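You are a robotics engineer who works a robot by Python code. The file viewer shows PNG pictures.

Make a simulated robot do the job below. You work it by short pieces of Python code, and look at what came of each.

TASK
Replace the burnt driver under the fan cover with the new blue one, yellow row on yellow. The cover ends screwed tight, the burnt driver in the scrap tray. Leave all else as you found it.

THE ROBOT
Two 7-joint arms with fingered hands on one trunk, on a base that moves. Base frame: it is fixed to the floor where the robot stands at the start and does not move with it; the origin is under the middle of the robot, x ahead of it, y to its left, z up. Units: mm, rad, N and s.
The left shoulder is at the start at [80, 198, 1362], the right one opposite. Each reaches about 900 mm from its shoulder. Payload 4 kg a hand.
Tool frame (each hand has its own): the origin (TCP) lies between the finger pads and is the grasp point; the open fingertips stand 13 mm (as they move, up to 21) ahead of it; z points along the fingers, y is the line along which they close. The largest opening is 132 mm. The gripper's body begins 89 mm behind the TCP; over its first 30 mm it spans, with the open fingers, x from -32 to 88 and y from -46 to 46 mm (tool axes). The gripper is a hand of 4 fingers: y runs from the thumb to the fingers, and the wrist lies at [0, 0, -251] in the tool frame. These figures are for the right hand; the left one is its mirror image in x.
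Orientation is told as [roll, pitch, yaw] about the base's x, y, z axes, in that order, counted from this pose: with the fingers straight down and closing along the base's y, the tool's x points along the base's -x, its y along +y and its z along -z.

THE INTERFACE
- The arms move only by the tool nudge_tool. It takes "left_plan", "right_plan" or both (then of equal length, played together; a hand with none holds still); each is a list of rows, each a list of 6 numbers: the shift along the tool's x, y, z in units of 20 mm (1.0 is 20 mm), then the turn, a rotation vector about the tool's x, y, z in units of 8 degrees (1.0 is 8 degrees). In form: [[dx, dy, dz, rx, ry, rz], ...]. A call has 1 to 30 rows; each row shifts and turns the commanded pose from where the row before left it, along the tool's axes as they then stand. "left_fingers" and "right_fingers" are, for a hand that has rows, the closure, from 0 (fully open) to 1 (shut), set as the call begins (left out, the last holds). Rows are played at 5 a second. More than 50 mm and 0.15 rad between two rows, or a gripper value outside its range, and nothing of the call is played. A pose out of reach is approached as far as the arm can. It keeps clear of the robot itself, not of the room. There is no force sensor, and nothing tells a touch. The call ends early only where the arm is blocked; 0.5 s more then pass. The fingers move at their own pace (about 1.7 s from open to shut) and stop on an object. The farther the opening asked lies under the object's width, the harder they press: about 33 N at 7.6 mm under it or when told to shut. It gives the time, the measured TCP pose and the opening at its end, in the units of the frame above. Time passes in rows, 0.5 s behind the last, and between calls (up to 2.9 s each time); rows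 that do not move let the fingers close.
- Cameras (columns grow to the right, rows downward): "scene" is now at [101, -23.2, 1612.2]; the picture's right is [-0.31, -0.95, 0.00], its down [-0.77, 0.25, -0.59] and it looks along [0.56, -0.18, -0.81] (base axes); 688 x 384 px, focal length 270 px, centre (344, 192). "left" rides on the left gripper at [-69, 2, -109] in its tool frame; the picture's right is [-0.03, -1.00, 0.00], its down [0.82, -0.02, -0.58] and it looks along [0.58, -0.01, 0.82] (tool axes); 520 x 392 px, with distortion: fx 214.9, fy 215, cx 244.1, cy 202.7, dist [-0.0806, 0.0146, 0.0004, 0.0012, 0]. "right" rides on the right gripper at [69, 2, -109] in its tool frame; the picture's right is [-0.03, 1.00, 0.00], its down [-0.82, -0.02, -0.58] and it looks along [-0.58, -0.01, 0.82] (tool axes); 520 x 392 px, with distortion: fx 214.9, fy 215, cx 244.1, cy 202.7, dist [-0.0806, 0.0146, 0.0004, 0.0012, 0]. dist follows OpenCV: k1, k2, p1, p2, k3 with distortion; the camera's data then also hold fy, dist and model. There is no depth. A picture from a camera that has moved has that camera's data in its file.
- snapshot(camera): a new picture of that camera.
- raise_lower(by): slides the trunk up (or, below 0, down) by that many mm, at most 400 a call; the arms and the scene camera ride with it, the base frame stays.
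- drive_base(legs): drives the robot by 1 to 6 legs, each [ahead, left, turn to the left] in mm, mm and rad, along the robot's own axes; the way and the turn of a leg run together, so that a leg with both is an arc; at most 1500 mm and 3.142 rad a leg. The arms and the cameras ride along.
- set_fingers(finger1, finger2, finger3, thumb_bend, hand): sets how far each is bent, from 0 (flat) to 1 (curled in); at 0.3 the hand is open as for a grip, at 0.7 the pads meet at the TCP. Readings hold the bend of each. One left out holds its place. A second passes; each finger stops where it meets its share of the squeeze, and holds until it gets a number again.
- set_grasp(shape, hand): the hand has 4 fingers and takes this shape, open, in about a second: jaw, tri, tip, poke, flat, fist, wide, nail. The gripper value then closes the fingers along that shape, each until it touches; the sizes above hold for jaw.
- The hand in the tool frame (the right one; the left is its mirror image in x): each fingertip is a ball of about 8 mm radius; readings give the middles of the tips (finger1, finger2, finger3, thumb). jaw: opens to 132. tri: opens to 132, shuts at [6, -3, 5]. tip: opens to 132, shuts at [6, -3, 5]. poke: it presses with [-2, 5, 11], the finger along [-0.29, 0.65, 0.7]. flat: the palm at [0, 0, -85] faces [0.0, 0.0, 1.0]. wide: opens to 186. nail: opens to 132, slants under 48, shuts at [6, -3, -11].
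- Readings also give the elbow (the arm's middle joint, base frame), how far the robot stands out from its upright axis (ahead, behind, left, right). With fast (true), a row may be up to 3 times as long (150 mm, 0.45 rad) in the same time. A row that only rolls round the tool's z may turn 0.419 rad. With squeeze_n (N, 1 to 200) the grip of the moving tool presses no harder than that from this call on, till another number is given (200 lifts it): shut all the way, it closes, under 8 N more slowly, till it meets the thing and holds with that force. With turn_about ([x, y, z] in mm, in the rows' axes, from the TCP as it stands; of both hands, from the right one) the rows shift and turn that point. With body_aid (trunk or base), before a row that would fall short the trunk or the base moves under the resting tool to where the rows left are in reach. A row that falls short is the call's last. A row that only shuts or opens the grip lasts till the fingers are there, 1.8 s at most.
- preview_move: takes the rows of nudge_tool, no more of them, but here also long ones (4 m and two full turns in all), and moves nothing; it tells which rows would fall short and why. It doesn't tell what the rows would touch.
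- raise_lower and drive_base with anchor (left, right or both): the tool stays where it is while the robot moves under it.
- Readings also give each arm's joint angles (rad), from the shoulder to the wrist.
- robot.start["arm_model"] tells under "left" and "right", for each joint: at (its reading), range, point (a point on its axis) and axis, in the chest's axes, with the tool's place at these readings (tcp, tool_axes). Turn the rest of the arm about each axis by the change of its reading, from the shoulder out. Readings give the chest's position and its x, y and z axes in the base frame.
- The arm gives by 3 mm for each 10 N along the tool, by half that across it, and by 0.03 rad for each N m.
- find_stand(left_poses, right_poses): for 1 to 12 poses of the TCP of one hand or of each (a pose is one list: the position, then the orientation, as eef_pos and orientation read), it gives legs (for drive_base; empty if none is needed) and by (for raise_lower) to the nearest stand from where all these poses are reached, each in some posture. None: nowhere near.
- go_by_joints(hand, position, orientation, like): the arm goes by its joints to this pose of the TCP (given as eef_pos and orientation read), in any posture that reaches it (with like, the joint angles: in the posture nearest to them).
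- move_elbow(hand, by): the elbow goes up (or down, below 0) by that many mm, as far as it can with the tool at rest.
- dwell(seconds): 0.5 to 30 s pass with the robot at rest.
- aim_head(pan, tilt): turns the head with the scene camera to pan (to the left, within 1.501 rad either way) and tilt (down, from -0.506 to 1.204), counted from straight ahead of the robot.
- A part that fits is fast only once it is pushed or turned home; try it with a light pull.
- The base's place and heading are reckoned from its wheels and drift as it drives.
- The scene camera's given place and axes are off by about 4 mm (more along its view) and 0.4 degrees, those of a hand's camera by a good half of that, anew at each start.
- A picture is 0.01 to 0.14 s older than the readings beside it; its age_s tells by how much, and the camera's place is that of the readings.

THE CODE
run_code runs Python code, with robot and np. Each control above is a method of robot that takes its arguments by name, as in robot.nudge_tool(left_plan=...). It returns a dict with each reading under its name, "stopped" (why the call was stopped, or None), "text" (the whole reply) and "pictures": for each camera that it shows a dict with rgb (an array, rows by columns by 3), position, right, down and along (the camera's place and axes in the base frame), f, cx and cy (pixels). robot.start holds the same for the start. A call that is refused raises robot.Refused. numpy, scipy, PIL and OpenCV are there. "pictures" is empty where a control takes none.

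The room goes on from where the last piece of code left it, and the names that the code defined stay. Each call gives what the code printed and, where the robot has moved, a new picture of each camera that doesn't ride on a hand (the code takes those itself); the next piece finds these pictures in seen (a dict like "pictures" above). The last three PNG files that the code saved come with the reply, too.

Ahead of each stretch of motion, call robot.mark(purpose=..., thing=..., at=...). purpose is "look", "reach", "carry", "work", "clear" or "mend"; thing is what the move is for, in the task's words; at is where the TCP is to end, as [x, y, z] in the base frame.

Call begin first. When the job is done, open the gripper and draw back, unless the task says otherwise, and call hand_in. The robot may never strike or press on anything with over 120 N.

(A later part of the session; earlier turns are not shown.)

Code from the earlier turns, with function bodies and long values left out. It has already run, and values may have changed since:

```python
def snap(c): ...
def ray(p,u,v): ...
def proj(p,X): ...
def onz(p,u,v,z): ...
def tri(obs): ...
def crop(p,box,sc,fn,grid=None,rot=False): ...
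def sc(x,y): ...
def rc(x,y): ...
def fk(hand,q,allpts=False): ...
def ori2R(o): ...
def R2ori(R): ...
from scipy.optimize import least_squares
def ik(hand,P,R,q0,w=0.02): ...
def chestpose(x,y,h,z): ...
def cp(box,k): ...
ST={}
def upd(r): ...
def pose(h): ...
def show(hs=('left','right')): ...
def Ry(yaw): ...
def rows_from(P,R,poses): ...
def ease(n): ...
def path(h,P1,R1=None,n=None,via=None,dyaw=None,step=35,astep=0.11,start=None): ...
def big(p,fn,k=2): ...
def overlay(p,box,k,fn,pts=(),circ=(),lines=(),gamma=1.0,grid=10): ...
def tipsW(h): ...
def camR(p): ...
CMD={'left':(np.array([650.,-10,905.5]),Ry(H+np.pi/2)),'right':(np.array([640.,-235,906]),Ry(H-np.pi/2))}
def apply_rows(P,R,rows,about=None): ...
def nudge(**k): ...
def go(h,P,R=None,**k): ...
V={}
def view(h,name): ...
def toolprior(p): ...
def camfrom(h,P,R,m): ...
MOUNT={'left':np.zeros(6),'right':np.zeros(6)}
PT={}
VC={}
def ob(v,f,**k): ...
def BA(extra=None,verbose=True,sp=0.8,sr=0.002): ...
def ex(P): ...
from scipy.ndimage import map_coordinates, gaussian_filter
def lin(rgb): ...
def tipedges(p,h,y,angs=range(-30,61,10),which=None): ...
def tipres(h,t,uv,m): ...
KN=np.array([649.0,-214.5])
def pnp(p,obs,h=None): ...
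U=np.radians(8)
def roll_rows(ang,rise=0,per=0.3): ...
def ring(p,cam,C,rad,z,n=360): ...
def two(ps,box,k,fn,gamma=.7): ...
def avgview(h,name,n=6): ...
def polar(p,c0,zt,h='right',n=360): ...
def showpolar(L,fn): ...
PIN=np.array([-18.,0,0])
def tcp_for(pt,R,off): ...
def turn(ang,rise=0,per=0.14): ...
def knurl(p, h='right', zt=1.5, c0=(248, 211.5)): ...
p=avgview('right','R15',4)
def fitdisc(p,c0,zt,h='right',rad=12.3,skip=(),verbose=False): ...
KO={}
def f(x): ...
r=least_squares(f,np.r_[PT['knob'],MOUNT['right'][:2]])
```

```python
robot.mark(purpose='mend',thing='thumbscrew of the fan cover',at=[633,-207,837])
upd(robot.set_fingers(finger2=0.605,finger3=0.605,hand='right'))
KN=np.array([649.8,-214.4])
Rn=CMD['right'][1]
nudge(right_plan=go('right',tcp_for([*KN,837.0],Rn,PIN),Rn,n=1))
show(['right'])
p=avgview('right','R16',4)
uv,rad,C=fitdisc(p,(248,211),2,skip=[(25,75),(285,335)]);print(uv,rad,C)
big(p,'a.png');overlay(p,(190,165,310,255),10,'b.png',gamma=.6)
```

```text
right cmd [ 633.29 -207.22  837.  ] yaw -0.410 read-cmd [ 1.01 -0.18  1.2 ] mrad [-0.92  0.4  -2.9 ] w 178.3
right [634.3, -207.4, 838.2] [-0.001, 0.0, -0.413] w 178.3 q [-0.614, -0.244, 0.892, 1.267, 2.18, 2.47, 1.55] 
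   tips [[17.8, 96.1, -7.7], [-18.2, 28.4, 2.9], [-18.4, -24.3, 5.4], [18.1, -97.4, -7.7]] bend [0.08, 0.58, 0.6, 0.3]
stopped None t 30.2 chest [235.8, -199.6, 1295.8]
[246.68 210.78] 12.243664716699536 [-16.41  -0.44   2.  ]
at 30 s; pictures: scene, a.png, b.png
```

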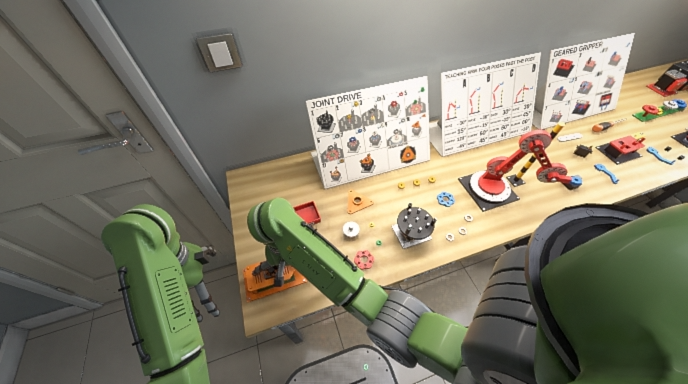

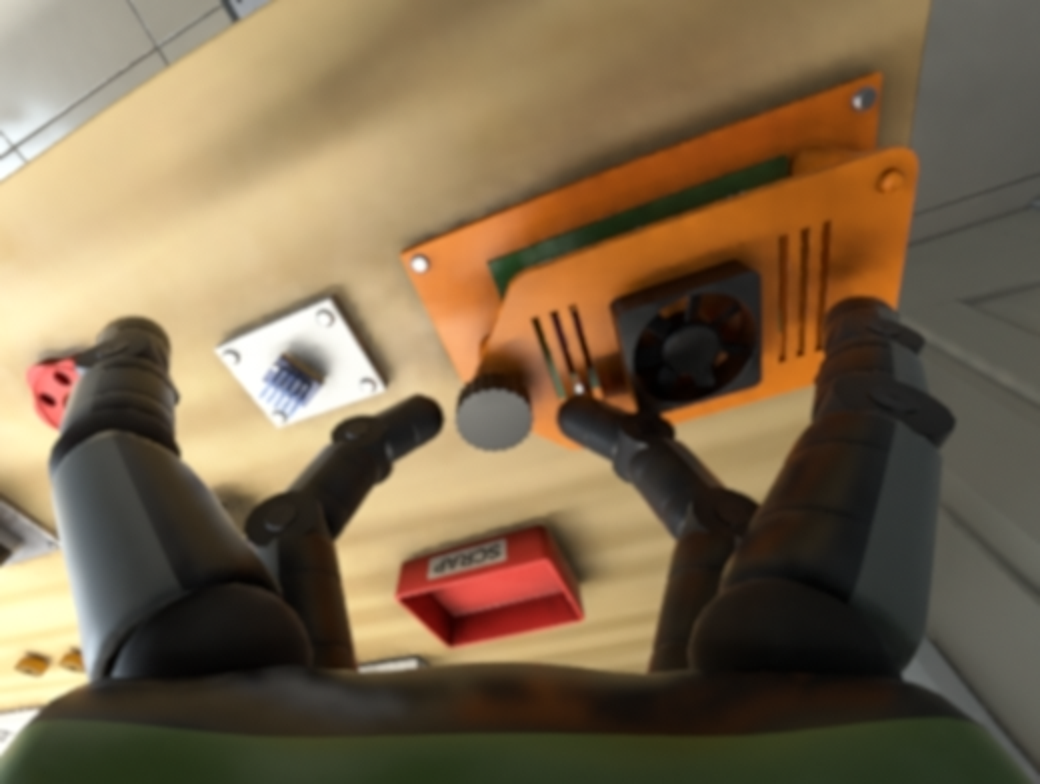

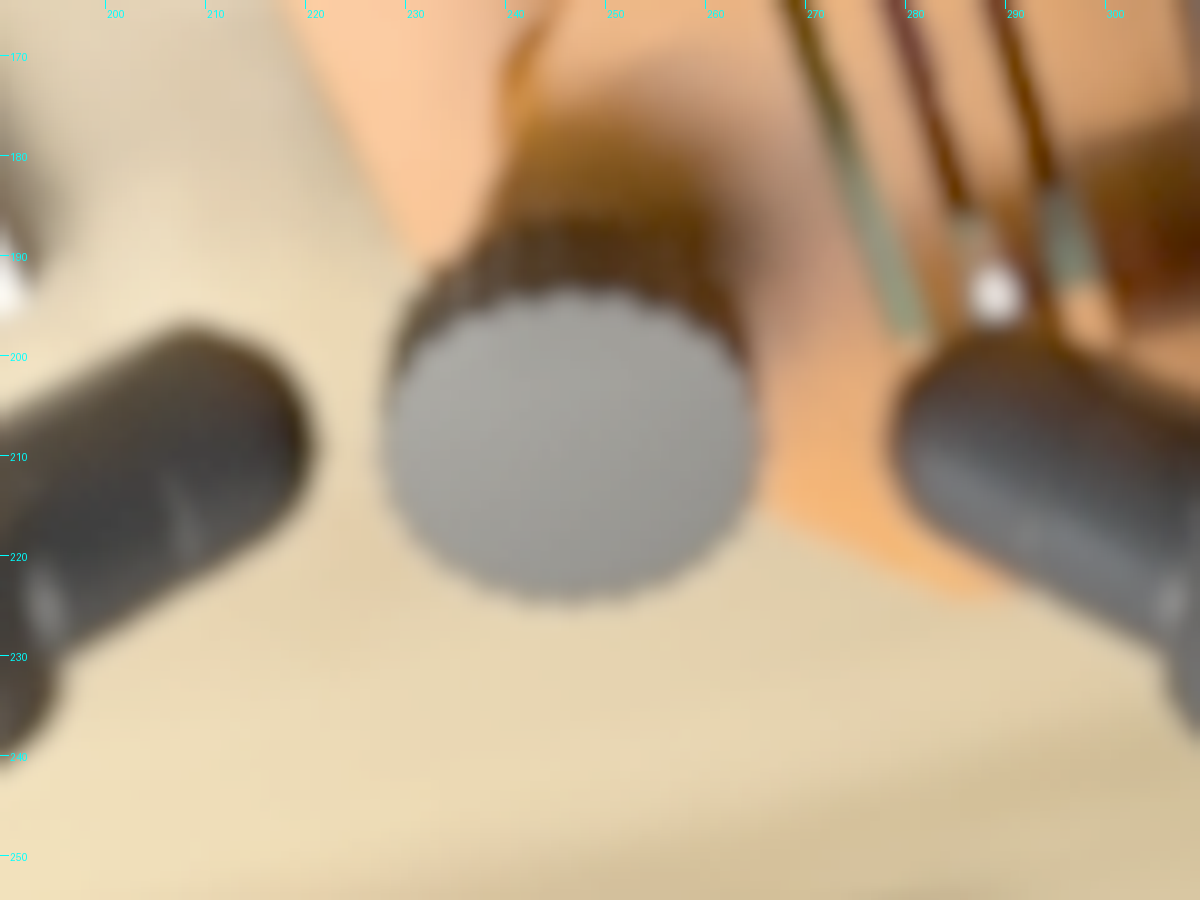

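```python
p=avgview('left','L16',6)
cam=dict(VC['L3'],rgb=p['rgb'])
two([V['L3'],p],(215,225,295,315),9,'b.png',gamma=.6)
overlay(cam,(215,225,295,315),12,'a.png',circ=[(t,8) for t in tipsW('right')],gamma=.6)
crop(seen['scene'],(235,235,335,310),10,'c.png')
```

```text
at 30 s; pictures: b.png, a.png, c.png
```

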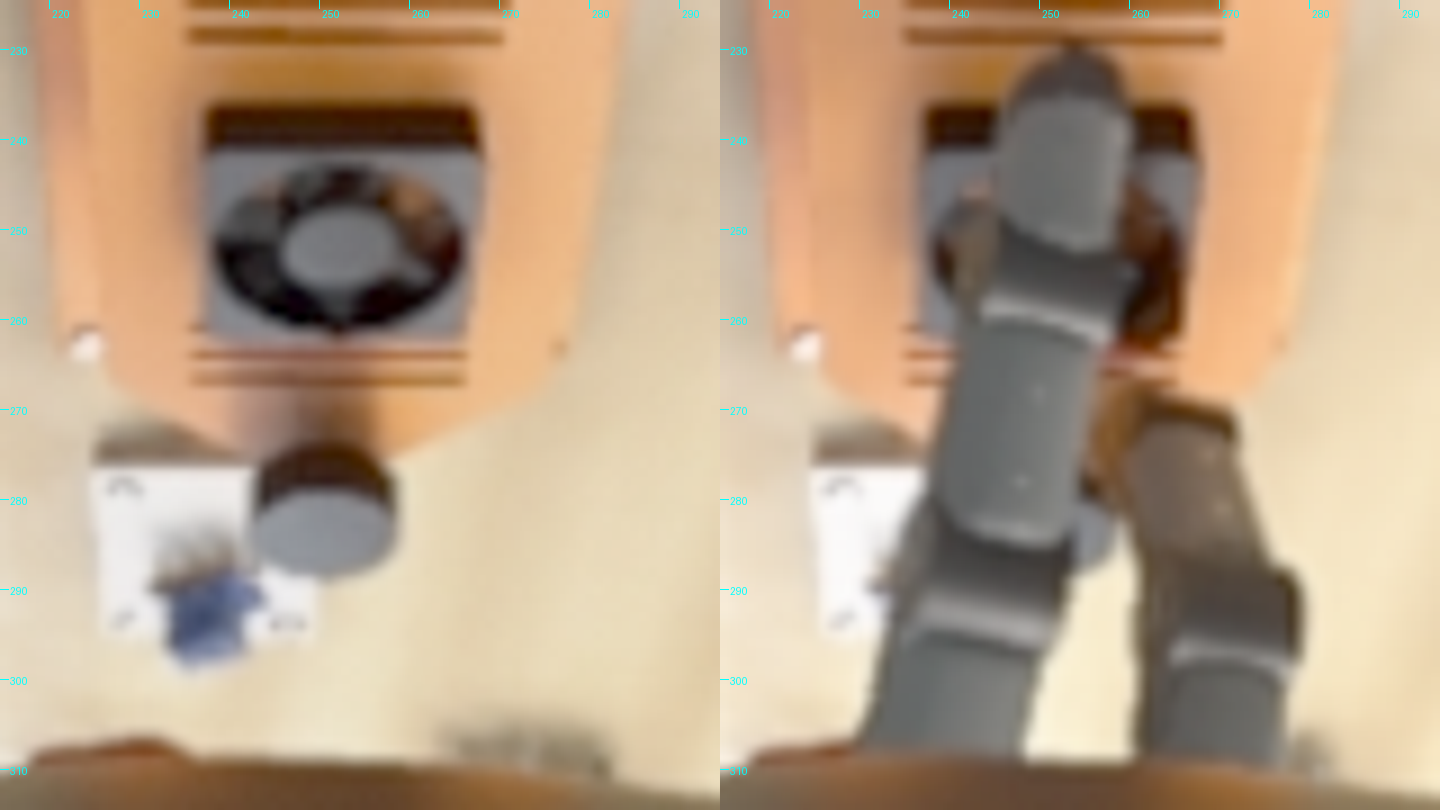

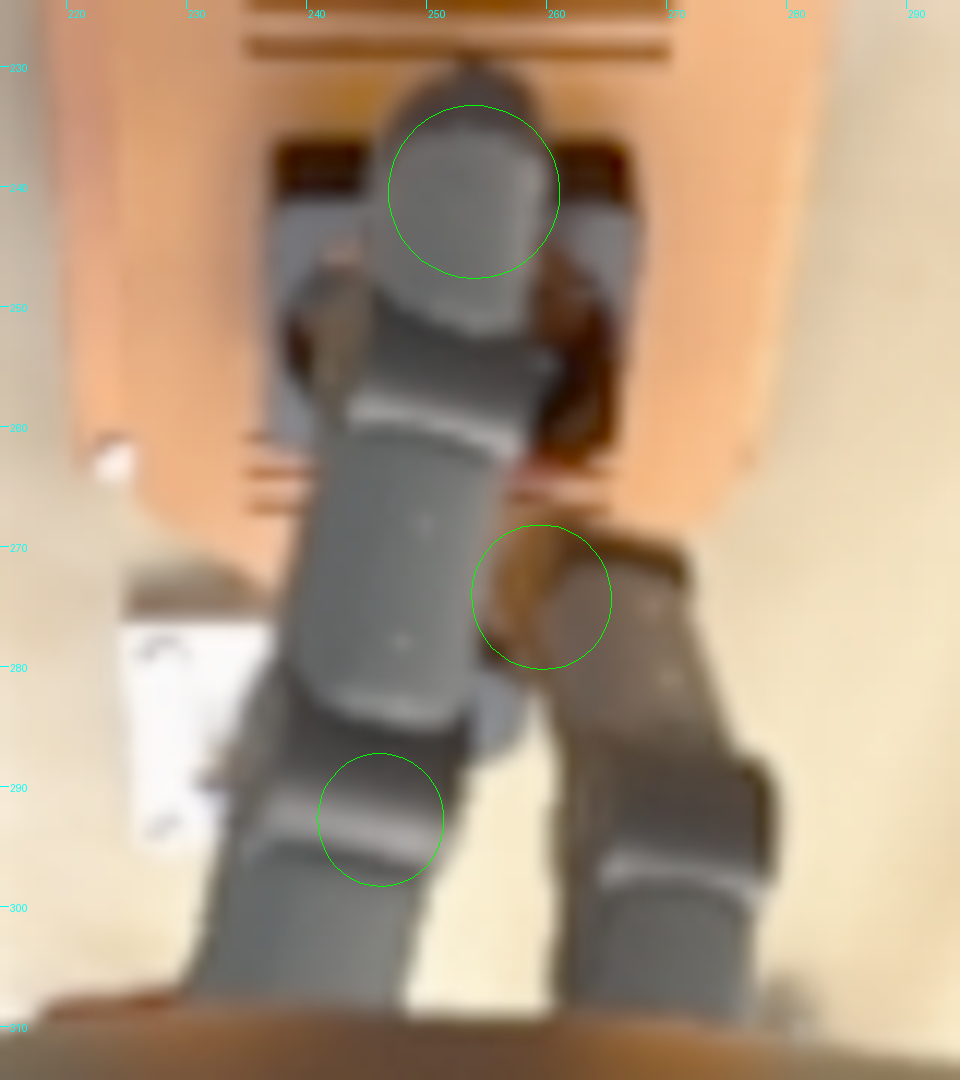

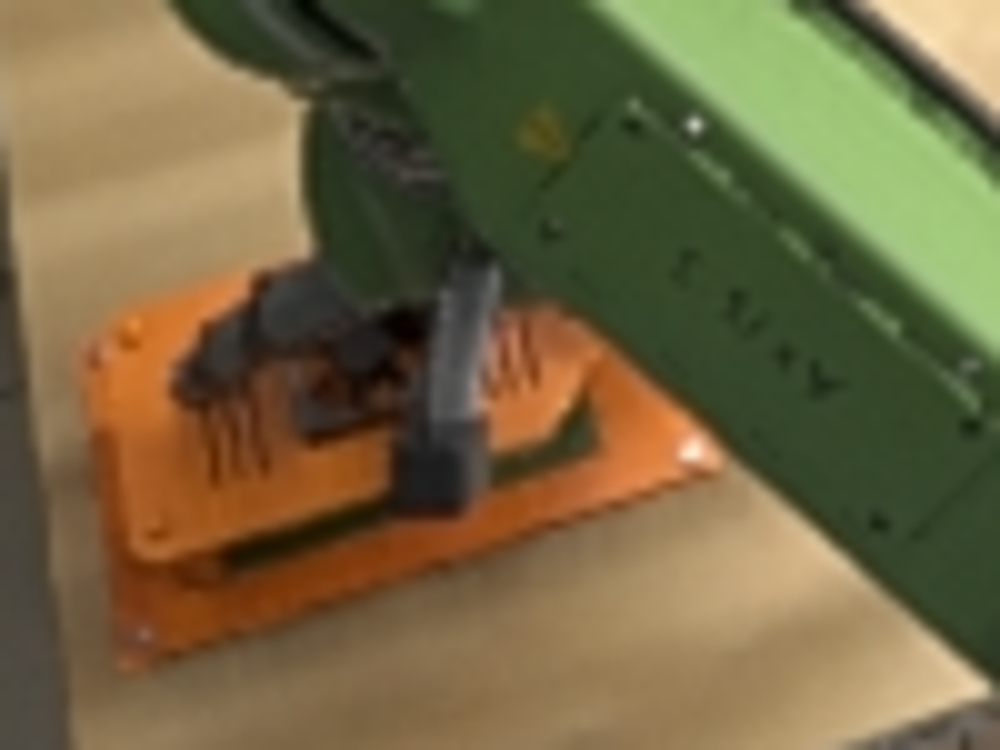

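```python
upd(robot.set_fingers(finger2=0.645,finger3=0.645,hand='right'))
show(['right'])
p=avgview('right','R17',4)
uv,rad,C=fitdisc(p,(248,211),2,skip=[(25,75),(285,335)]);print(uv,rad,C)
robot.mark(purpose='work',thing='thumbscrew of the fan cover',at=[640,-230,837])
nudge(right_plan=turn(np.radians(82.5),0.2),turn_about=PIN.tolist())
show(['right'])
p=avgview('right','R18',4)
uv2,rad,C=fitdisc(p,(248,211),2,skip=[(25,75),(285,335)]);print(uv2,rad,C)
two([V['R17'],p],(210,175,285,245),10,'a.png',gamma=.55)
showpolar([polar(V['R17'],uv,2)[0],polar(p,uv2,2)[0]],'b.png')
```

```text
right [634.0, -207.3, 838.5] [-0.001, 0.0, -0.413] w 178.8 q [-0.614, -0.244, 0.892, 1.267, 2.178, 2.47, 1.55] 
   tips [[17.8, 96.1, -7.7], [-18.5, 18.1, 6.1], [-17.7, -18.5, 4.7], [18.1, -97.4, -7.7]] bend [0.08, 0.64, 0.64, 0.3]
stopped None t 31.5 chest [235.4, -199.6, 1295.9]
[246.7  210.85] 12.140849085491649 [-16.46  -0.43   2.  ]
right cmd [ 640.53 -229.83  837.2 ] yaw 1.030 read-cmd [0.67 1.03 0.6 ] mrad [-2.91  2.92 -0.8 ] w 179.1
right [641.2, -228.8, 837.8] [0.001, 0.004, 1.029] w 179.1 q [-0.555, -0.367, 1.121, 1.082, 2.281, 2.327, 0.15] 
   tips [[17.8, 96.1, -7.7], [-17.8, 19.0, 4.7], [-17.7, -18.5, 4.7], [17.5, -97.9, -7.6]] bend [0.08, 0.64, 0.64, 0.21]
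stopped None t 34.2 chest [236.4, -200.0, 1298.5]
[247.72 211.61] 12.21877101645565 [-17.08   0.2    2.  ]
at 34 s; pictures: scene, a.png, b.png
```

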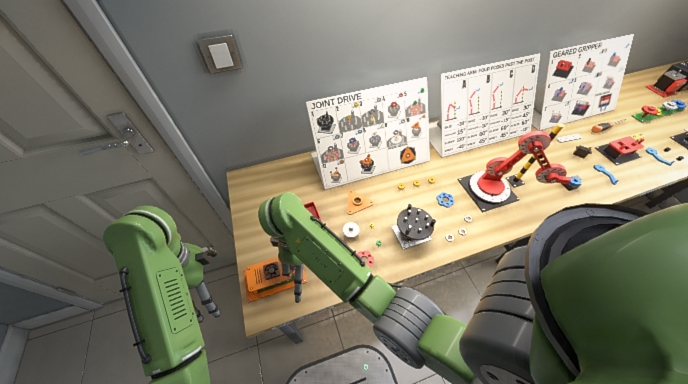

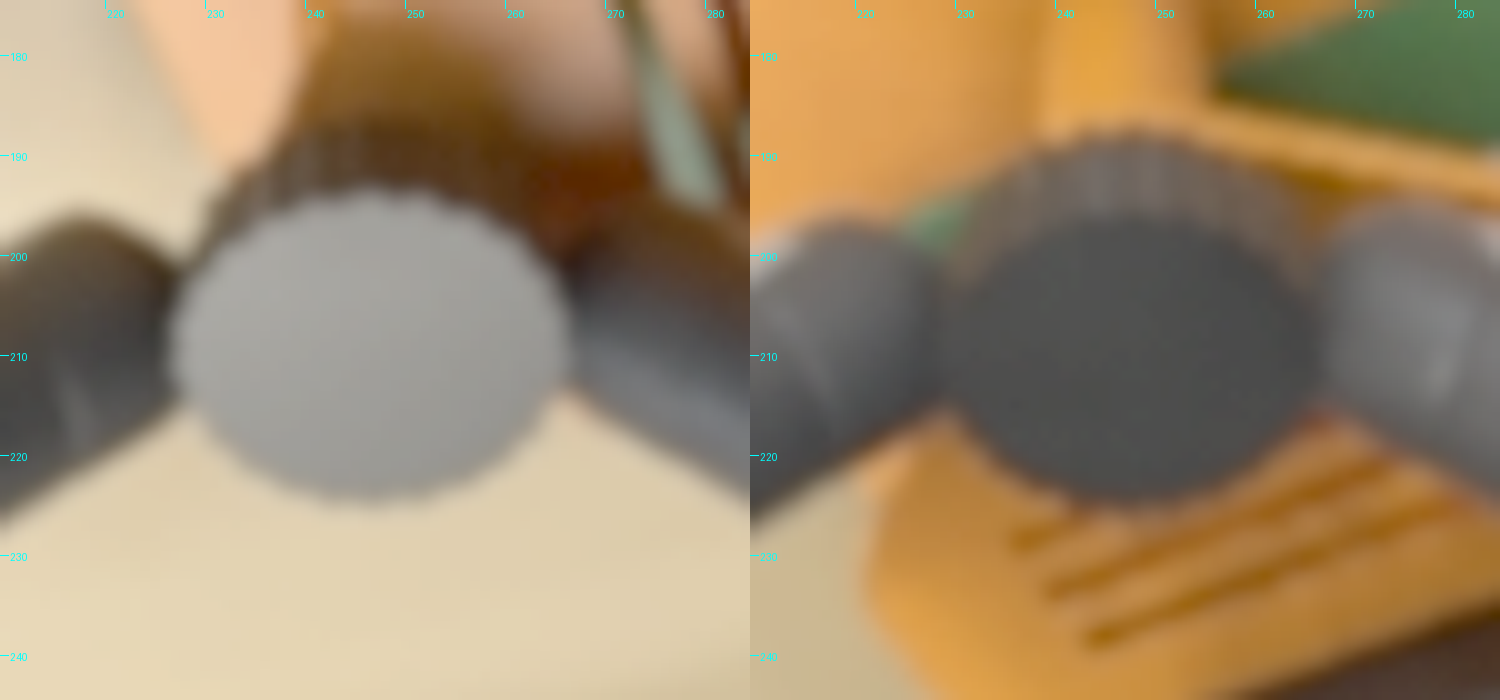

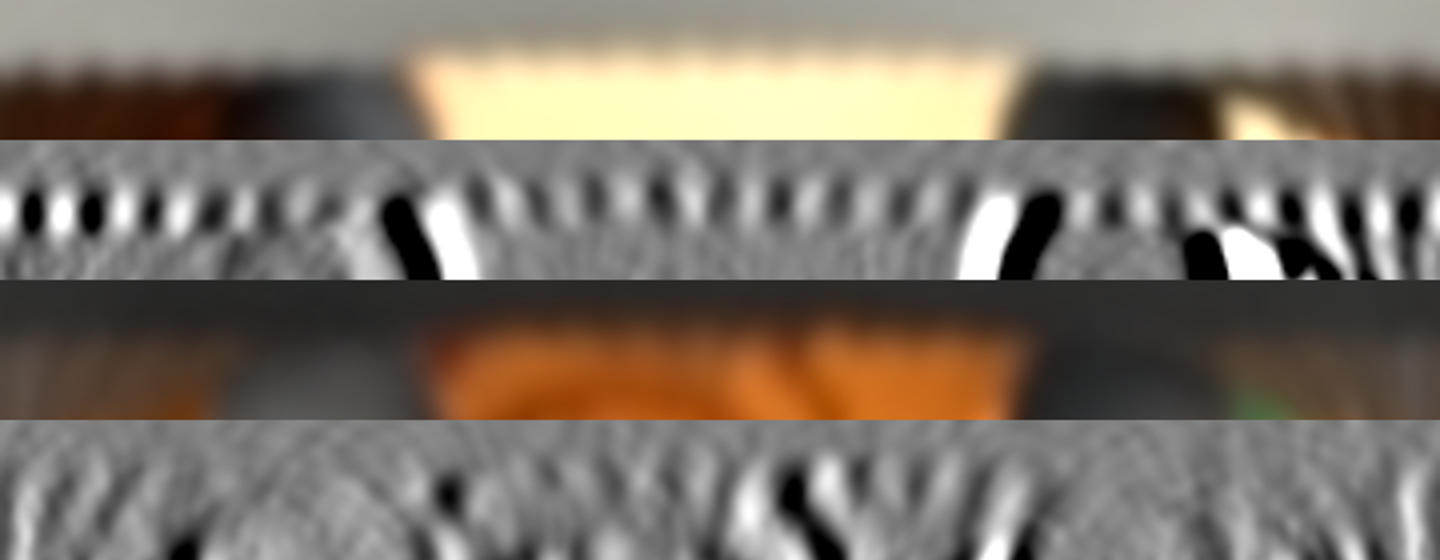

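```python
def phase(p,uv,zt=2,arcs=((130,230),(-45,45)),h='right',rad=12.2):
    cam=camfrom(h,np.zeros(3),np.eye(3),MOUNT[h]); C=onz(cam,*uv,zt); g=lin(p.get('avg',p['rgb']).astype(float)); out=[]
    def samp(r,t):
        u=proj(cam,np.c_[C[0]+r*np.cos(t),C[1]+r*np.sin(t),np.full(len(t),zt)])
        return np.stack([map_coordinates(g[...,c],[u[:,1],u[:,0]],order=3) for c in range(3)],-1)
    for lo,hi in arcs:
        t=np.radians(np.arange(lo,hi,1.)); a=samp(rad-2.5,t); b=gaussian_filter(samp(rad+2.2,t),(3,0)); m=samp(rad,t)
        d=a-b; fr=((m-b)*d).sum(1)/(d*d).sum(1); fr=fr-gaussian_filter(fr,7); w=np.hanning(len(t)+2)[1:-1]
        z=(fr*w*np.exp(24j*t)).sum()/w.sum(); out.append((round(float(np.degrees(np.angle(z))/24),1),round(float(abs(z)),3)))
    return out
for v,c0,zt in(('R3',(255.3,118.3),70),('R4',(248.1,170.5),25),('R5',(246.6,187.6),0),('R7',(245.1,188.3),0),('R8',(248.3,189.5),0),('R9',(249.3,189.5),0),('R11',(246,189),0),('R12',(247,215),0),('R13',(247.9,212),1),('R14',(248,213),-.5),('R15',(249.5,200),-.5),('R16',(247,211),2),('R17',(247,211),2),('R18',(248,211),2)):
    uv,rad,C=fitdisc(V[v],c0,zt,skip=[(25,75),(285,335)]); yaw=np.degrees(R2ori(V[v]['cmd'][1])[2])
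    ph=phase(V[v],uv,zt); print(v,uv,round(rad,2),'tool phase',ph,'world phase',[round((yaw-x[0])%15,1) for x in ph],'yaw',round(yaw,1))
```

```text
R3 [255.63 118.88] 12.22 tool phase [(6.7, 0.016), (2.4, 0.004)] world phase [np.float64(3.3), np.float64(7.6)] yaw -95.0
R4 [248.07 171.95] 12.17 tool phase [(4.1, 0.034), (5.1, 0.03)] world phase [np.float64(3.7), np.float64(2.7)] yaw -112.2
R5 [246.65 189.27] 12.22 tool phase [(-3.9, 0.014), (4.3, 0.053)] world phase [np.float64(11.7), np.float64(3.5)] yaw -112.2
R7 [245.26 188.87] 12.16 tool phase [(-4.4, 0.043), (4.7, 0.061)] world phase [np.float64(12.2), np.float64(3.1)] yaw -112.2
R8 [247.62 190.11] 12.1 tool phase [(-3.6, 0.027), (-4.4, 0.031)] world phase [np.float64(8.7), np.float64(9.5)] yaw -54.9
R9 [248.9  189.82] 12.04 tool phase [(1.1, 0.023), (4.0, 0.041)] world phase [np.float64(11.5), np.float64(8.6)] yaw 27.6
R11 [245.76 190.24] 12.23 tool phase [(3.5, 0.023), (1.1, 0.022)] world phase [np.float64(9.1), np.float64(11.5)] yaw 27.6
R12 [247.18 216.06] 12.35 tool phase [(-3.1, 0.025), (-3.1, 0.039)] world phase [np.float64(8.8), np.float64(8.8)] yaw 5.7
R13 [247.89 212.6 ] 12.19 tool phase [(6.9, 0.024), (4.6, 0.031)] world phase [np.float64(7.1), np.float64(9.4)] yaw -106.0
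R14 [247.89 213.35] 12.36 tool phase [(-3.9, 0.035), (-3.6, 0.043)] world phase [np.float64(2.9), np.float64(2.6)] yaw -106.0
R15 [249.63 200.52] 12.15 tool phase [(-3.5, 0.02), (-4.2, 0.05)] world phase [np.float64(10.0), np.float64(10.7)] yaw -23.5
R16 [246.69 210.78] 12.25 tool phase [(0.0, 0.022), (-0.4, 0.046)] world phase [np.float64(6.5), np.float64(6.9)] yaw -23.5
R17 [246.7  210.85] 12.14 tool phase [(-0.3, 0.021), (-0.1, 0.042)] world phase [np.float64(6.8), np.float64(6.6)] yaw -23.5
R18 [247.72 211.61] 12.22 tool phase [(2.6, 0.029), (1.0, 0.034)] world phase [np.float64(11.4), np.float64(13.0)] yaw 59.0
at 34 s; pictures: none, as the robot has not moved
```

```python
rows=turn(2.85,0.6)
print(robot.preview_move(right_plan=rows,turn_about=PIN.tolist())['text'])
nudge(right_plan=rows,turn_about=PIN.tolist())
show(['right'])
p=avgview('right','R19',4)
uv2,rad,C=fitdisc(p,(248,211),2,skip=[(25,75),(285,335)]);print(uv2,rad,C,phase(p,uv2))
big(p,'a.png')
p=avgview('left','L19',6)
two([V['L3'],p],(215,245,290,315),10,'b.png',gamma=.6)
```

```text
every row is in reach
right fingertips at the last pose, as now bent (base frame): [[741.0, -261.0, 844.0], [662.0, -228.0, 832.0], [637.0, -201.0, 832.0], [610.0, -118.0, 845.0]]
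right cmd [ 663.11 -202.29  837.8 ] yaw -2.403 read-cmd [-0.81 -0.11 -0.2 ] mrad [-1.03  8.54  4.37] w 179.1
right [662.3, -202.4, 837.6] [-0.005, -0.007, -2.399] w 179.1 q [-0.59, -0.323, 1.386, 0.623, 2.433, 2.087, -2.522] 
   tips [[17.8, 96.1, -7.7], [-17.8, 19.0, 4.7], [-17.7, -18.5, 4.7], [17.5, -97.9, -7.6]] bend [0.08, 0.64, 0.64, 0.21]
stopped None t 39.0 chest [235.6, -198.8, 1297.6]
[247.92 213.29] 12.232424815853268 [-18.44   0.31   2.  ] [(3.3, 0.011), (4.7, 0.032)]
at 39 s; pictures: scene, a.png, b.png
```

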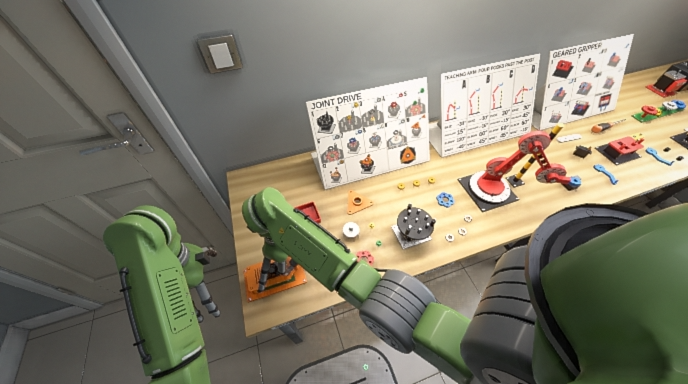

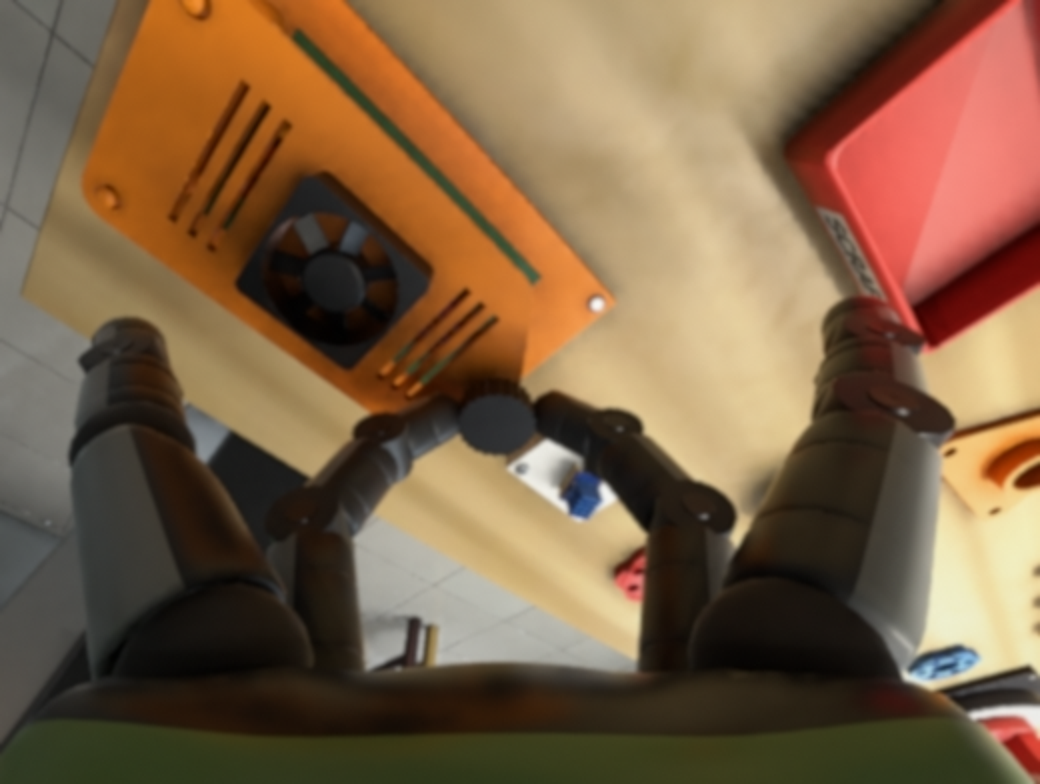

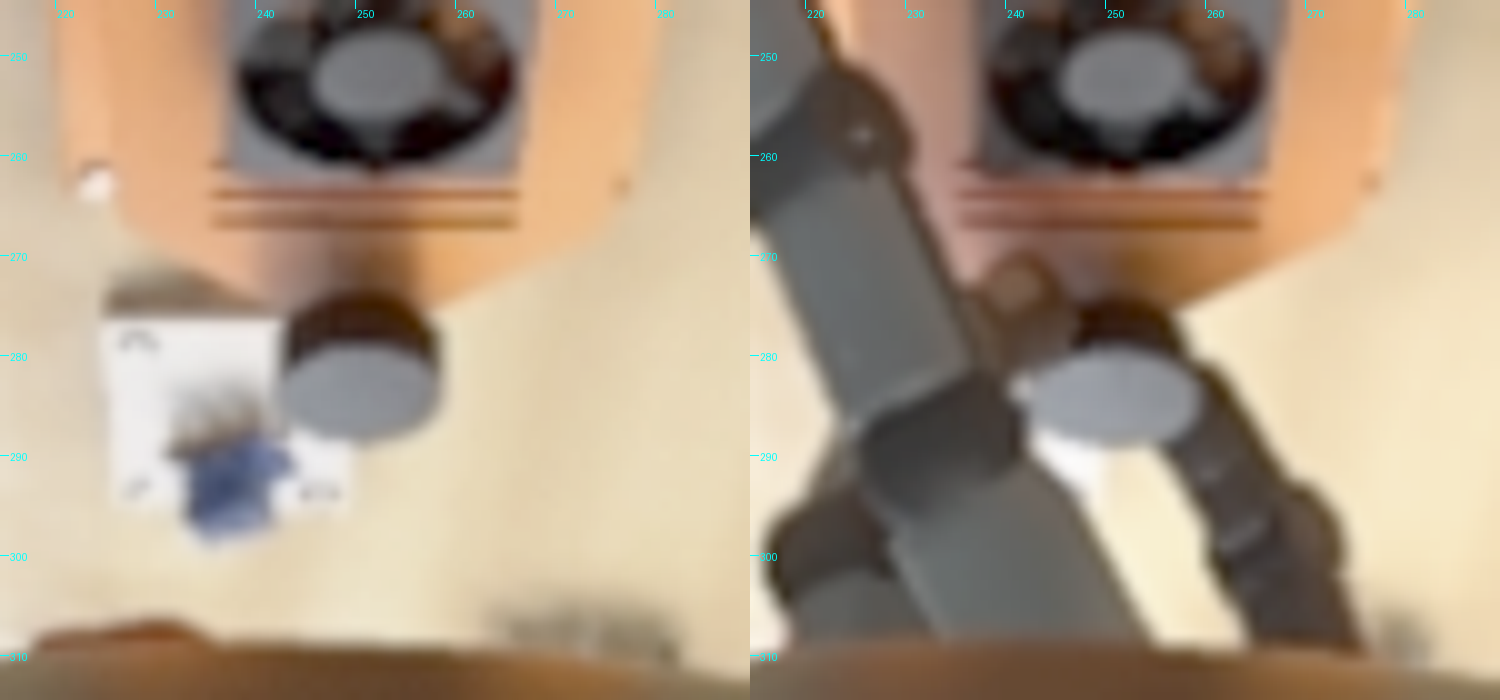

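```python
def knobv(p):
    # row of the knob top's near and far edges in the left picture
    g=p.get('avg',p['rgb']).astype(float)[:,248:254].mean(1)
    b=g[:,2]; vv=np.arange(272,300,.05); pr_=map_coordinates(b,[vv],order=3); gr=np.gradient(pr_)
    r_=map_coordinates(g[:,0],[vv],order=3); gr2=np.gradient(r_)
    i=np.argmax(gr*(vv<286)); j=np.argmax(gr2*(vv>vv[i]+6))
    s_=g[258:270,0]; vs=np.arange(0,11,.02); q=map_coordinates(s_,[vs],order=3); k=np.argmin(q+1e3*((vs<7.3)|(vs>10.5)))
    return round(vv[i],2),round(vv[j],2),round(258+vs[k],2)
nudge(right_plan=turn(0.4,2.0),turn_about=PIN.tolist())
show(['right'])
p=avgview('right','R20',4)
uv2,rad,C=fitdisc(p,(248,211),2,skip=[(25,75),(285,335)]);print(uv2,rad,C,phase(p,uv2))
p=avgview('left','L20',6)
for v in('L3','L4','L19','L20'): print(v,knobv(V[v]))
two([V['L19'],p],(215,245,290,315),10,'b.png',gamma=.6)
```

```text
right cmd [ 657.35 -198.06  839.8 ] yaw -2.003 read-cmd [-0.25  0.56 -1.6 ] mrad [0.42 0.91 1.39] w 179.1
right [657.1, -197.5, 838.2] [-0.001, 0.0, -2.002] w 179.1 q [-0.606, -0.358, 1.442, 0.59, 2.447, 2.059, -2.887] 
   tips [[17.8, 96.1, -7.7], [-18.2, 18.5, 4.7], [-17.7, -18.5, 4.7], [17.5, -97.9, -7.6]] bend [0.08, 0.64, 0.64, 0.21]
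stopped None t 39.9 chest [235.9, -198.8, 1297.5]
[246.95 212.06] 12.12944196553091 [-17.43  -0.29   2.  ] [(5.6, 0.017), (5.7, 0.044)]
L3 (np.float64(279.3), np.float64(288.7), np.float64(266.96))
L4 (np.float64(279.3), np.float64(288.65), np.float64(267.0))
L19 (np.float64(279.75), np.float64(289.4), np.float64(266.98))
L20 (np.float64(280.05), np.float64(289.45), np.float64(267.12))
at 40 s; pictures: scene, b.png
```

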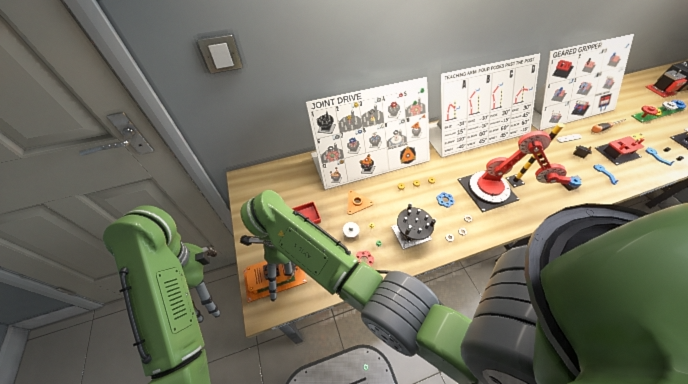

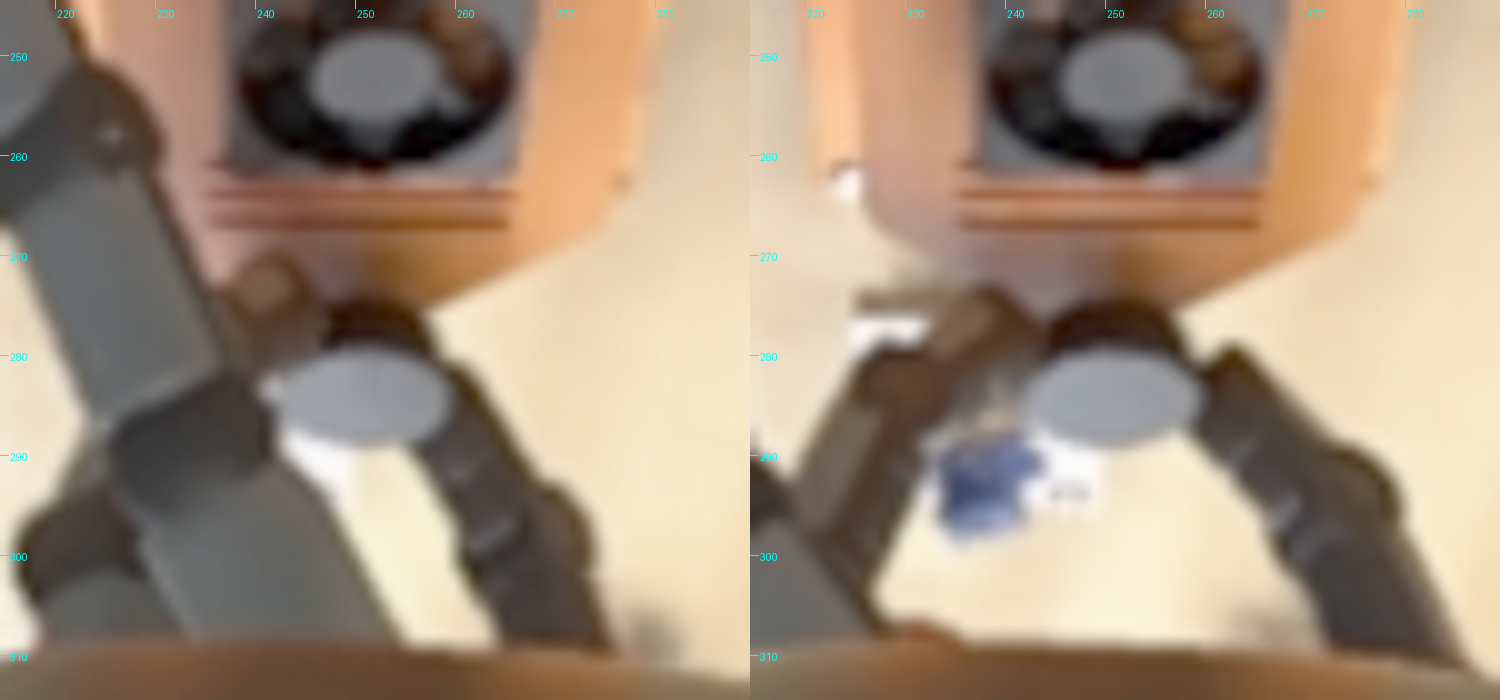

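```python
def turn30(ang,rise=0,n=30):
    w=np.ones(n); w[0]=w[-1]=.5; w/=w.sum()
    return [[0,0,float(-rise*x/20),0,0,float(-ang*x/U)] for x in w]
upd(robot.set_fingers(finger2=0.595,finger3=0.595,hand='right'))
rows=turn30(-5.95,-1.6,n=24)
print(robot.preview_move(right_plan=rows,turn_about=PIN.tolist())['text'])
nudge(right_plan=rows,turn_about=PIN.tolist(),fast=True)
show(['right'])
p=avgview('right','R21',4)
uv2,rad,C=fitdisc(p,(248,211),2,skip=[(25,75),(285,335)]);print(uv2,rad,C,phase(p,uv2))
p=avgview('left','L21',6); print(knobv(p))
overlay(V['R21'],(190,165,310,255),10,'b.png',gamma=.6)
```

```text
every row is in reach
right fingertips at the last pose, as now bent (base frame): [[748.0, -188.0, 844.0], [676.0, -217.0, 832.0], [624.0, -212.0, 832.0], [557.0, -169.0, 845.0]]
right cmd [ 651.59 -196.49  838.2 ] yaw -1.670 read-cmd [ 0.71  0.49 -1.5 ] mrad [-3.69  3.38  3.2 ] w 177.9
right [652.3, -196.0, 836.7] [-0.003, -0.004, -1.667] w 177.9 q [-0.616, 0.03, 0.466, 1.485, 2.056, 2.621, 2.686] 
   tips [[17.8, 96.1, -7.7], [-18.1, 27.0, 4.2], [-18.2, -25.9, 5.5], [17.8, -96.9, -8.2]] bend [0.08, 0.59, 0.59, 0.3]
stopped None t 46.4 chest [236.7, -199.3, 1299.2]
[246.12 214.06] 12.288752341406648 [-19.03  -0.85   2.  ] [(-4.8, 0.037), (-5.5, 0.036)]
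(np.float64(280.05), np.float64(289.45), np.float64(267.34))
at 46 s; pictures: scene, b.png
```

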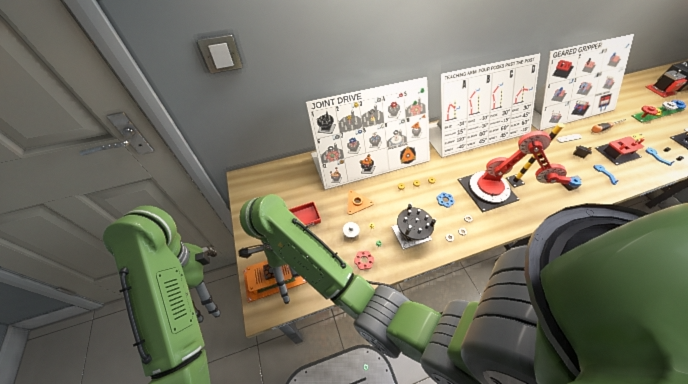

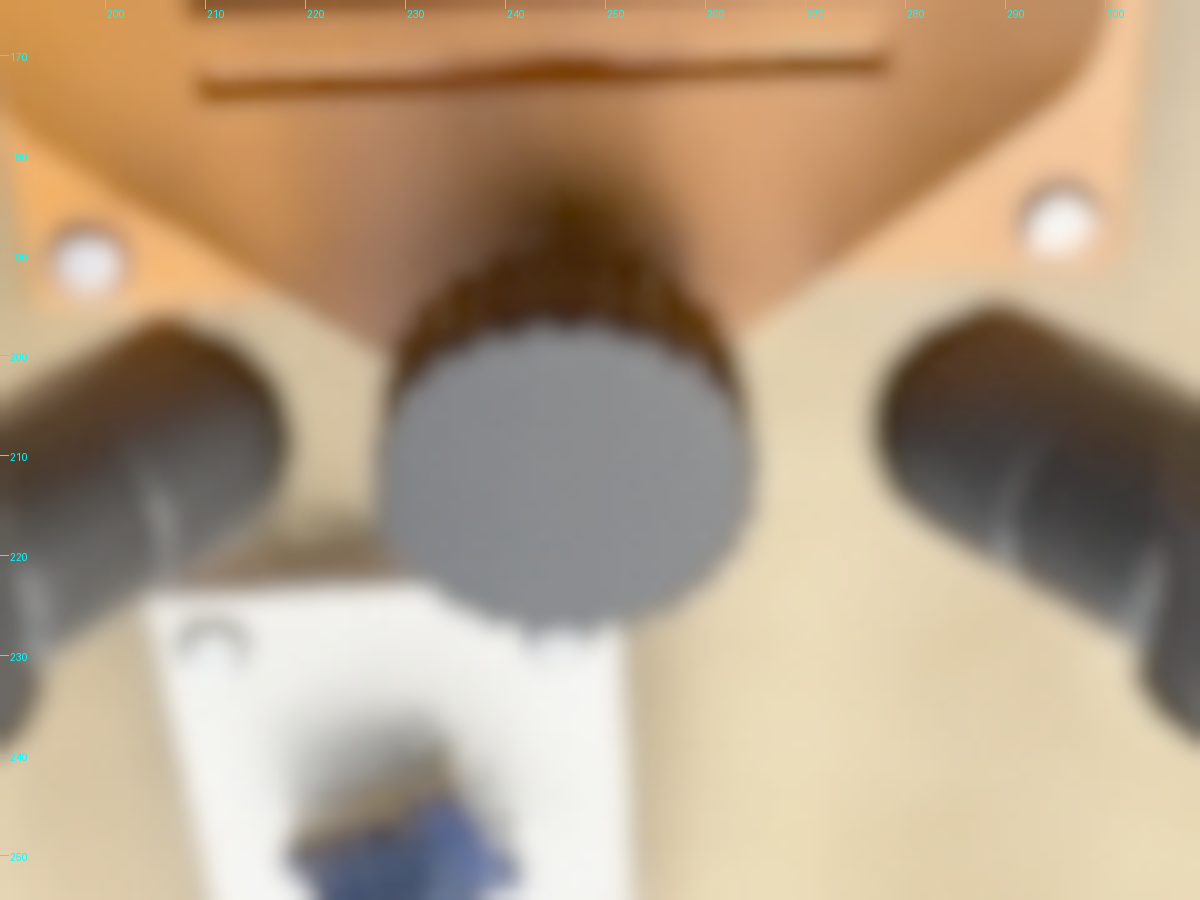

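```python
upd(robot.set_fingers(finger2=0.645,finger3=0.645,hand='right'))
rows=turn30(5.95,3.6,n=30)
print(robot.preview_move(right_plan=rows,turn_about=PIN.tolist())['text'])
nudge(right_plan=rows,turn_about=PIN.tolist(),fast=True)
show(['right'])
p=avgview('right','R22',4)
uv2,rad,C=fitdisc(p,(248,211),2,skip=[(25,75),(285,335)]);print(uv2,rad,C,phase(p,uv2))
p=avgview('left','L22',6); print(knobv(p))
two([V['R20'],V['R22']],(200,165,300,255),7,'a.png',gamma=.6)
two([V['L20'],p],(215,245,290,315),10,'b.png',gamma=.6)
```

```text
every row is in reach
right fingertips at the last pose, as now bent (base frame): [[752.0, -221.0, 847.0], [666.0, -222.0, 833.0], [632.0, -206.0, 834.0], [575.0, -141.0, 848.0]]
right cmd [ 657.35 -198.06  841.8 ] yaw -2.003 read-cmd [-0.45  0.56 -3.3 ] mrad [ 2.73 -1.24 11.39] w 179.1
right [656.9, -197.5, 838.5] [0.0, 0.003, -1.992] w 179.1 q [-0.604, -0.335, 1.339, 0.723, 2.405, 2.136, -2.941] 
   tips [[17.8, 96.1, -7.7], [-18.4, 17.4, 6.5], [-18.0, -18.9, 6.0], [18.7, -97.8, -7.9]] bend [0.08, 0.64, 0.63, 0.22]
stopped None t 54.0 chest [236.7, -199.3, 1299.2]
[246.52 210.91] 11.990740651379856 [-16.5   -0.54   2.  ] [(-1.0, 0.024), (-1.1, 0.043)]
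(np.float64(280.25), np.float64(289.6), np.float64(267.02))
at 54 s; pictures: scene, a.png, b.png
```

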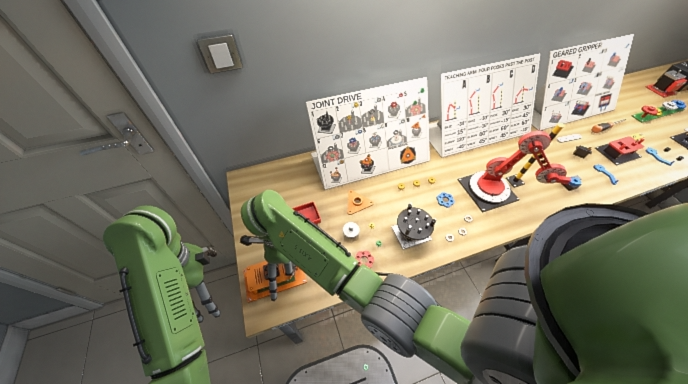

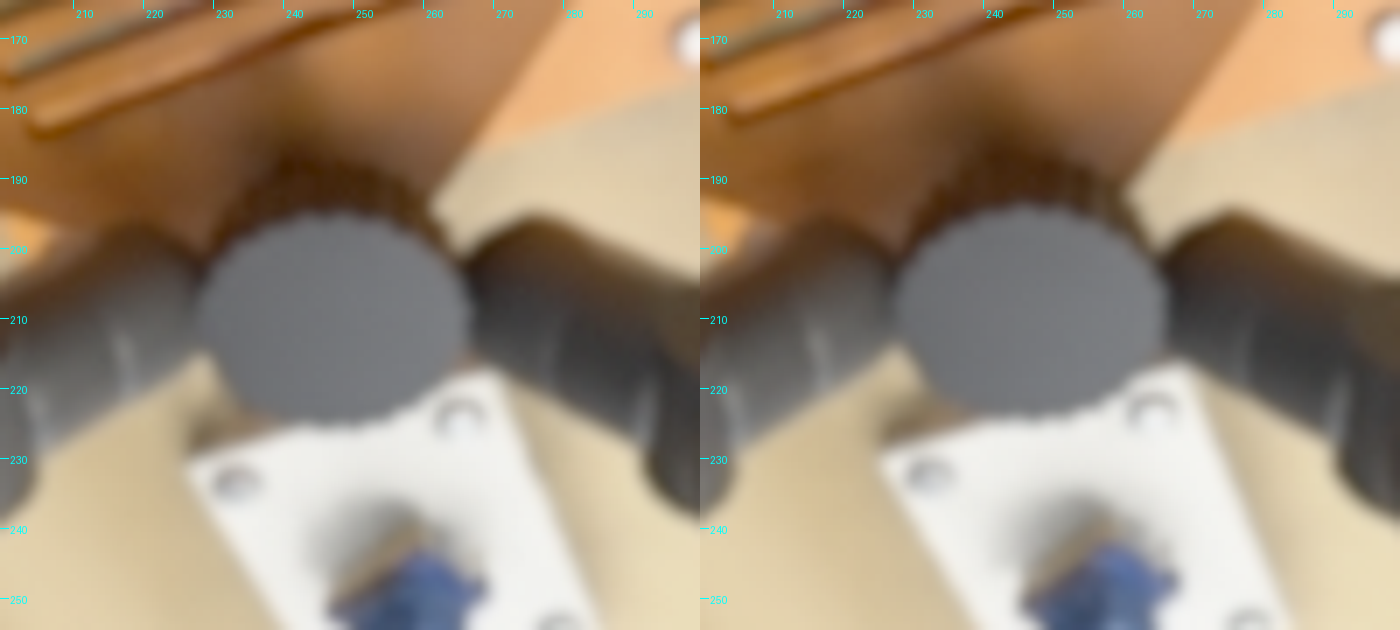

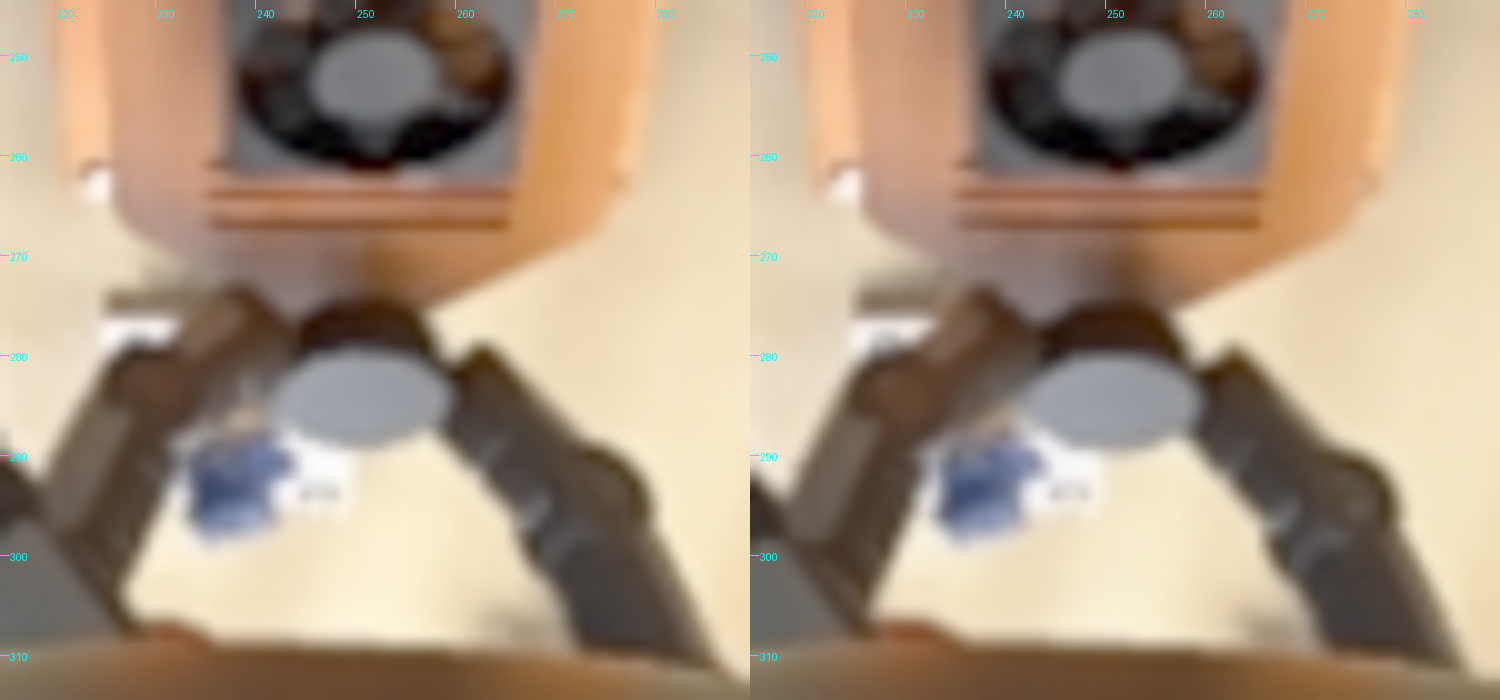

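```python
def edgeint(p,cols,v0,v1,ch=None):
    g=lin(p.get('avg',p['rgb']).astype(float))[v0:v1+1,cols[0]:cols[1]].mean(1)
    g=g[:,ch] if ch is not None else g.mean(1)
    a,b=g[0],g[-1]; fr=(g-a)/(b-a); return v1+.5-fr.sum()
for v in('L3','L4','L19','L20','L21','L22'):
    p=V[v]; k=edgeint(p,(248,254),277,283,2); k2=edgeint(p,(251,254),286,292,0); f_=edgeint(p,(244,262),232,238,0); b_=edgeint(p,(225,280),172,177,1); f2=edgeint(p,(239,244),238,243,2)
    print(v,'knob near %.2f far %.2f | fan foot %.2f fan top %.2f base %.2f | knob-fan %.2f'%(k,k2,f_,f2,b_,k-f2))
c=VC['L3'];print(proj(c,[649,-202,833])-proj(c,[649,-202,834]))
```

```text
L3 knob near 279.77 far 289.12 | fan foot 234.99 fan top 241.74 base 174.78 | knob-fan 38.03
L4 knob near 279.65 far 289.08 | fan foot 235.01 fan top 241.76 base 174.78 | knob-fan 37.88
L19 knob near 280.26 far 289.58 | fan foot 234.79 fan top 241.78 base 174.73 | knob-fan 38.48
L20 knob near 280.23 far 289.60 | fan foot 235.00 fan top 241.76 base 174.77 | knob-fan 38.47
L21 knob near 280.26 far 289.61 | fan foot 235.02 fan top 241.86 base 174.90 | knob-fan 38.41
L22 knob near 280.49 far 289.96 | fan foot 234.97 fan top 241.83 base 174.83 | knob-fan 38.66
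[[-0.02 -0.6 ]]
at 54 s; pictures: none, as the robot has not moved
```

```python
def chk(n,left=True):
    p=avgview('right','R'+n,4)
    uv2,rad,C=fitdisc(p,(247,211),2,skip=[(25,75),(285,335)]);print('  knob',uv2,round(rad,2),C,phase(p,uv2),'tips',ST['right_fingertips'][1:3],'j7',ST['right_joint angles'][6])
    if left:
        p=avgview('left','L'+n,6); k=edgeint(p,(248,254),277,283,2);k2=edgeint(p,(251,254),286,292,0); f2=edgeint(p,(239,244),238,243,2);print('  knob near %.2f far %.2f fan %.2f diff %.2f'%(k,k2,f2,k-f2))
upd(robot.set_fingers(finger2=0.595,finger3=0.595,hand='right'))
nudge(right_plan=turn30(-5.95,-2.6,n=24),turn_about=PIN.tolist(),fast=True)
chk('23')
upd(robot.set_fingers(finger2=0.645,finger3=0.645,hand='right'))
chk('24',False)
nudge(right_plan=turn30(np.radians(172.5),2.3,n=15),turn_about=PIN.tolist(),fast=True)
chk('25')
two([V['R24'],V['R25']],(200,165,300,255),7,'a.png',gamma=.6)
two([V['L23'],V['L25']],(215,245,290,315),10,'b.png',gamma=.6)
```

```text
right cmd [ 651.59 -196.49  839.2 ] yaw -1.670 read-cmd [-0.39 -1.11 -1.7 ] mrad [1.19 1.89 3.21] w 178.4
  knob [246.24 213.76] 12.36 [-18.79  -0.77   2.  ] [(2.3, 0.003), (2.3, 0.044)] tips [[-18.3, 25.9, 4.8], [-17.7, -26.9, 5.6]] j7 2.632
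  knob near 280.55 far 289.89 fan 241.73 diff 38.82
  knob [246.91 213.92] 12.36 [-18.93  -0.34   2.  ] [(-0.5, 0.01), (2.8, 0.038)] tips [[-18.4, 19.2, 4.8], [-18.3, -18.0, 5.2]] j7 2.63
right cmd [ 645.69 -231.92  841.5 ] yaw 1.340 read-cmd [ 1.11 -0.38 -2.4 ] mrad [-5.39  3.3   5.51] w 179.5
  knob [248.89 211.79] 12.32 [-17.24   0.94   2.  ] [(-6.6, 0.024), (3.2, 0.025)] tips [[-19.0, 19.6, 7.2], [-18.0, -18.0, 3.8]] j7 -0.276
  knob near 280.80 far 290.13 fan 241.72 diff 39.08
at 65 s; pictures: scene, a.png, b.png
```

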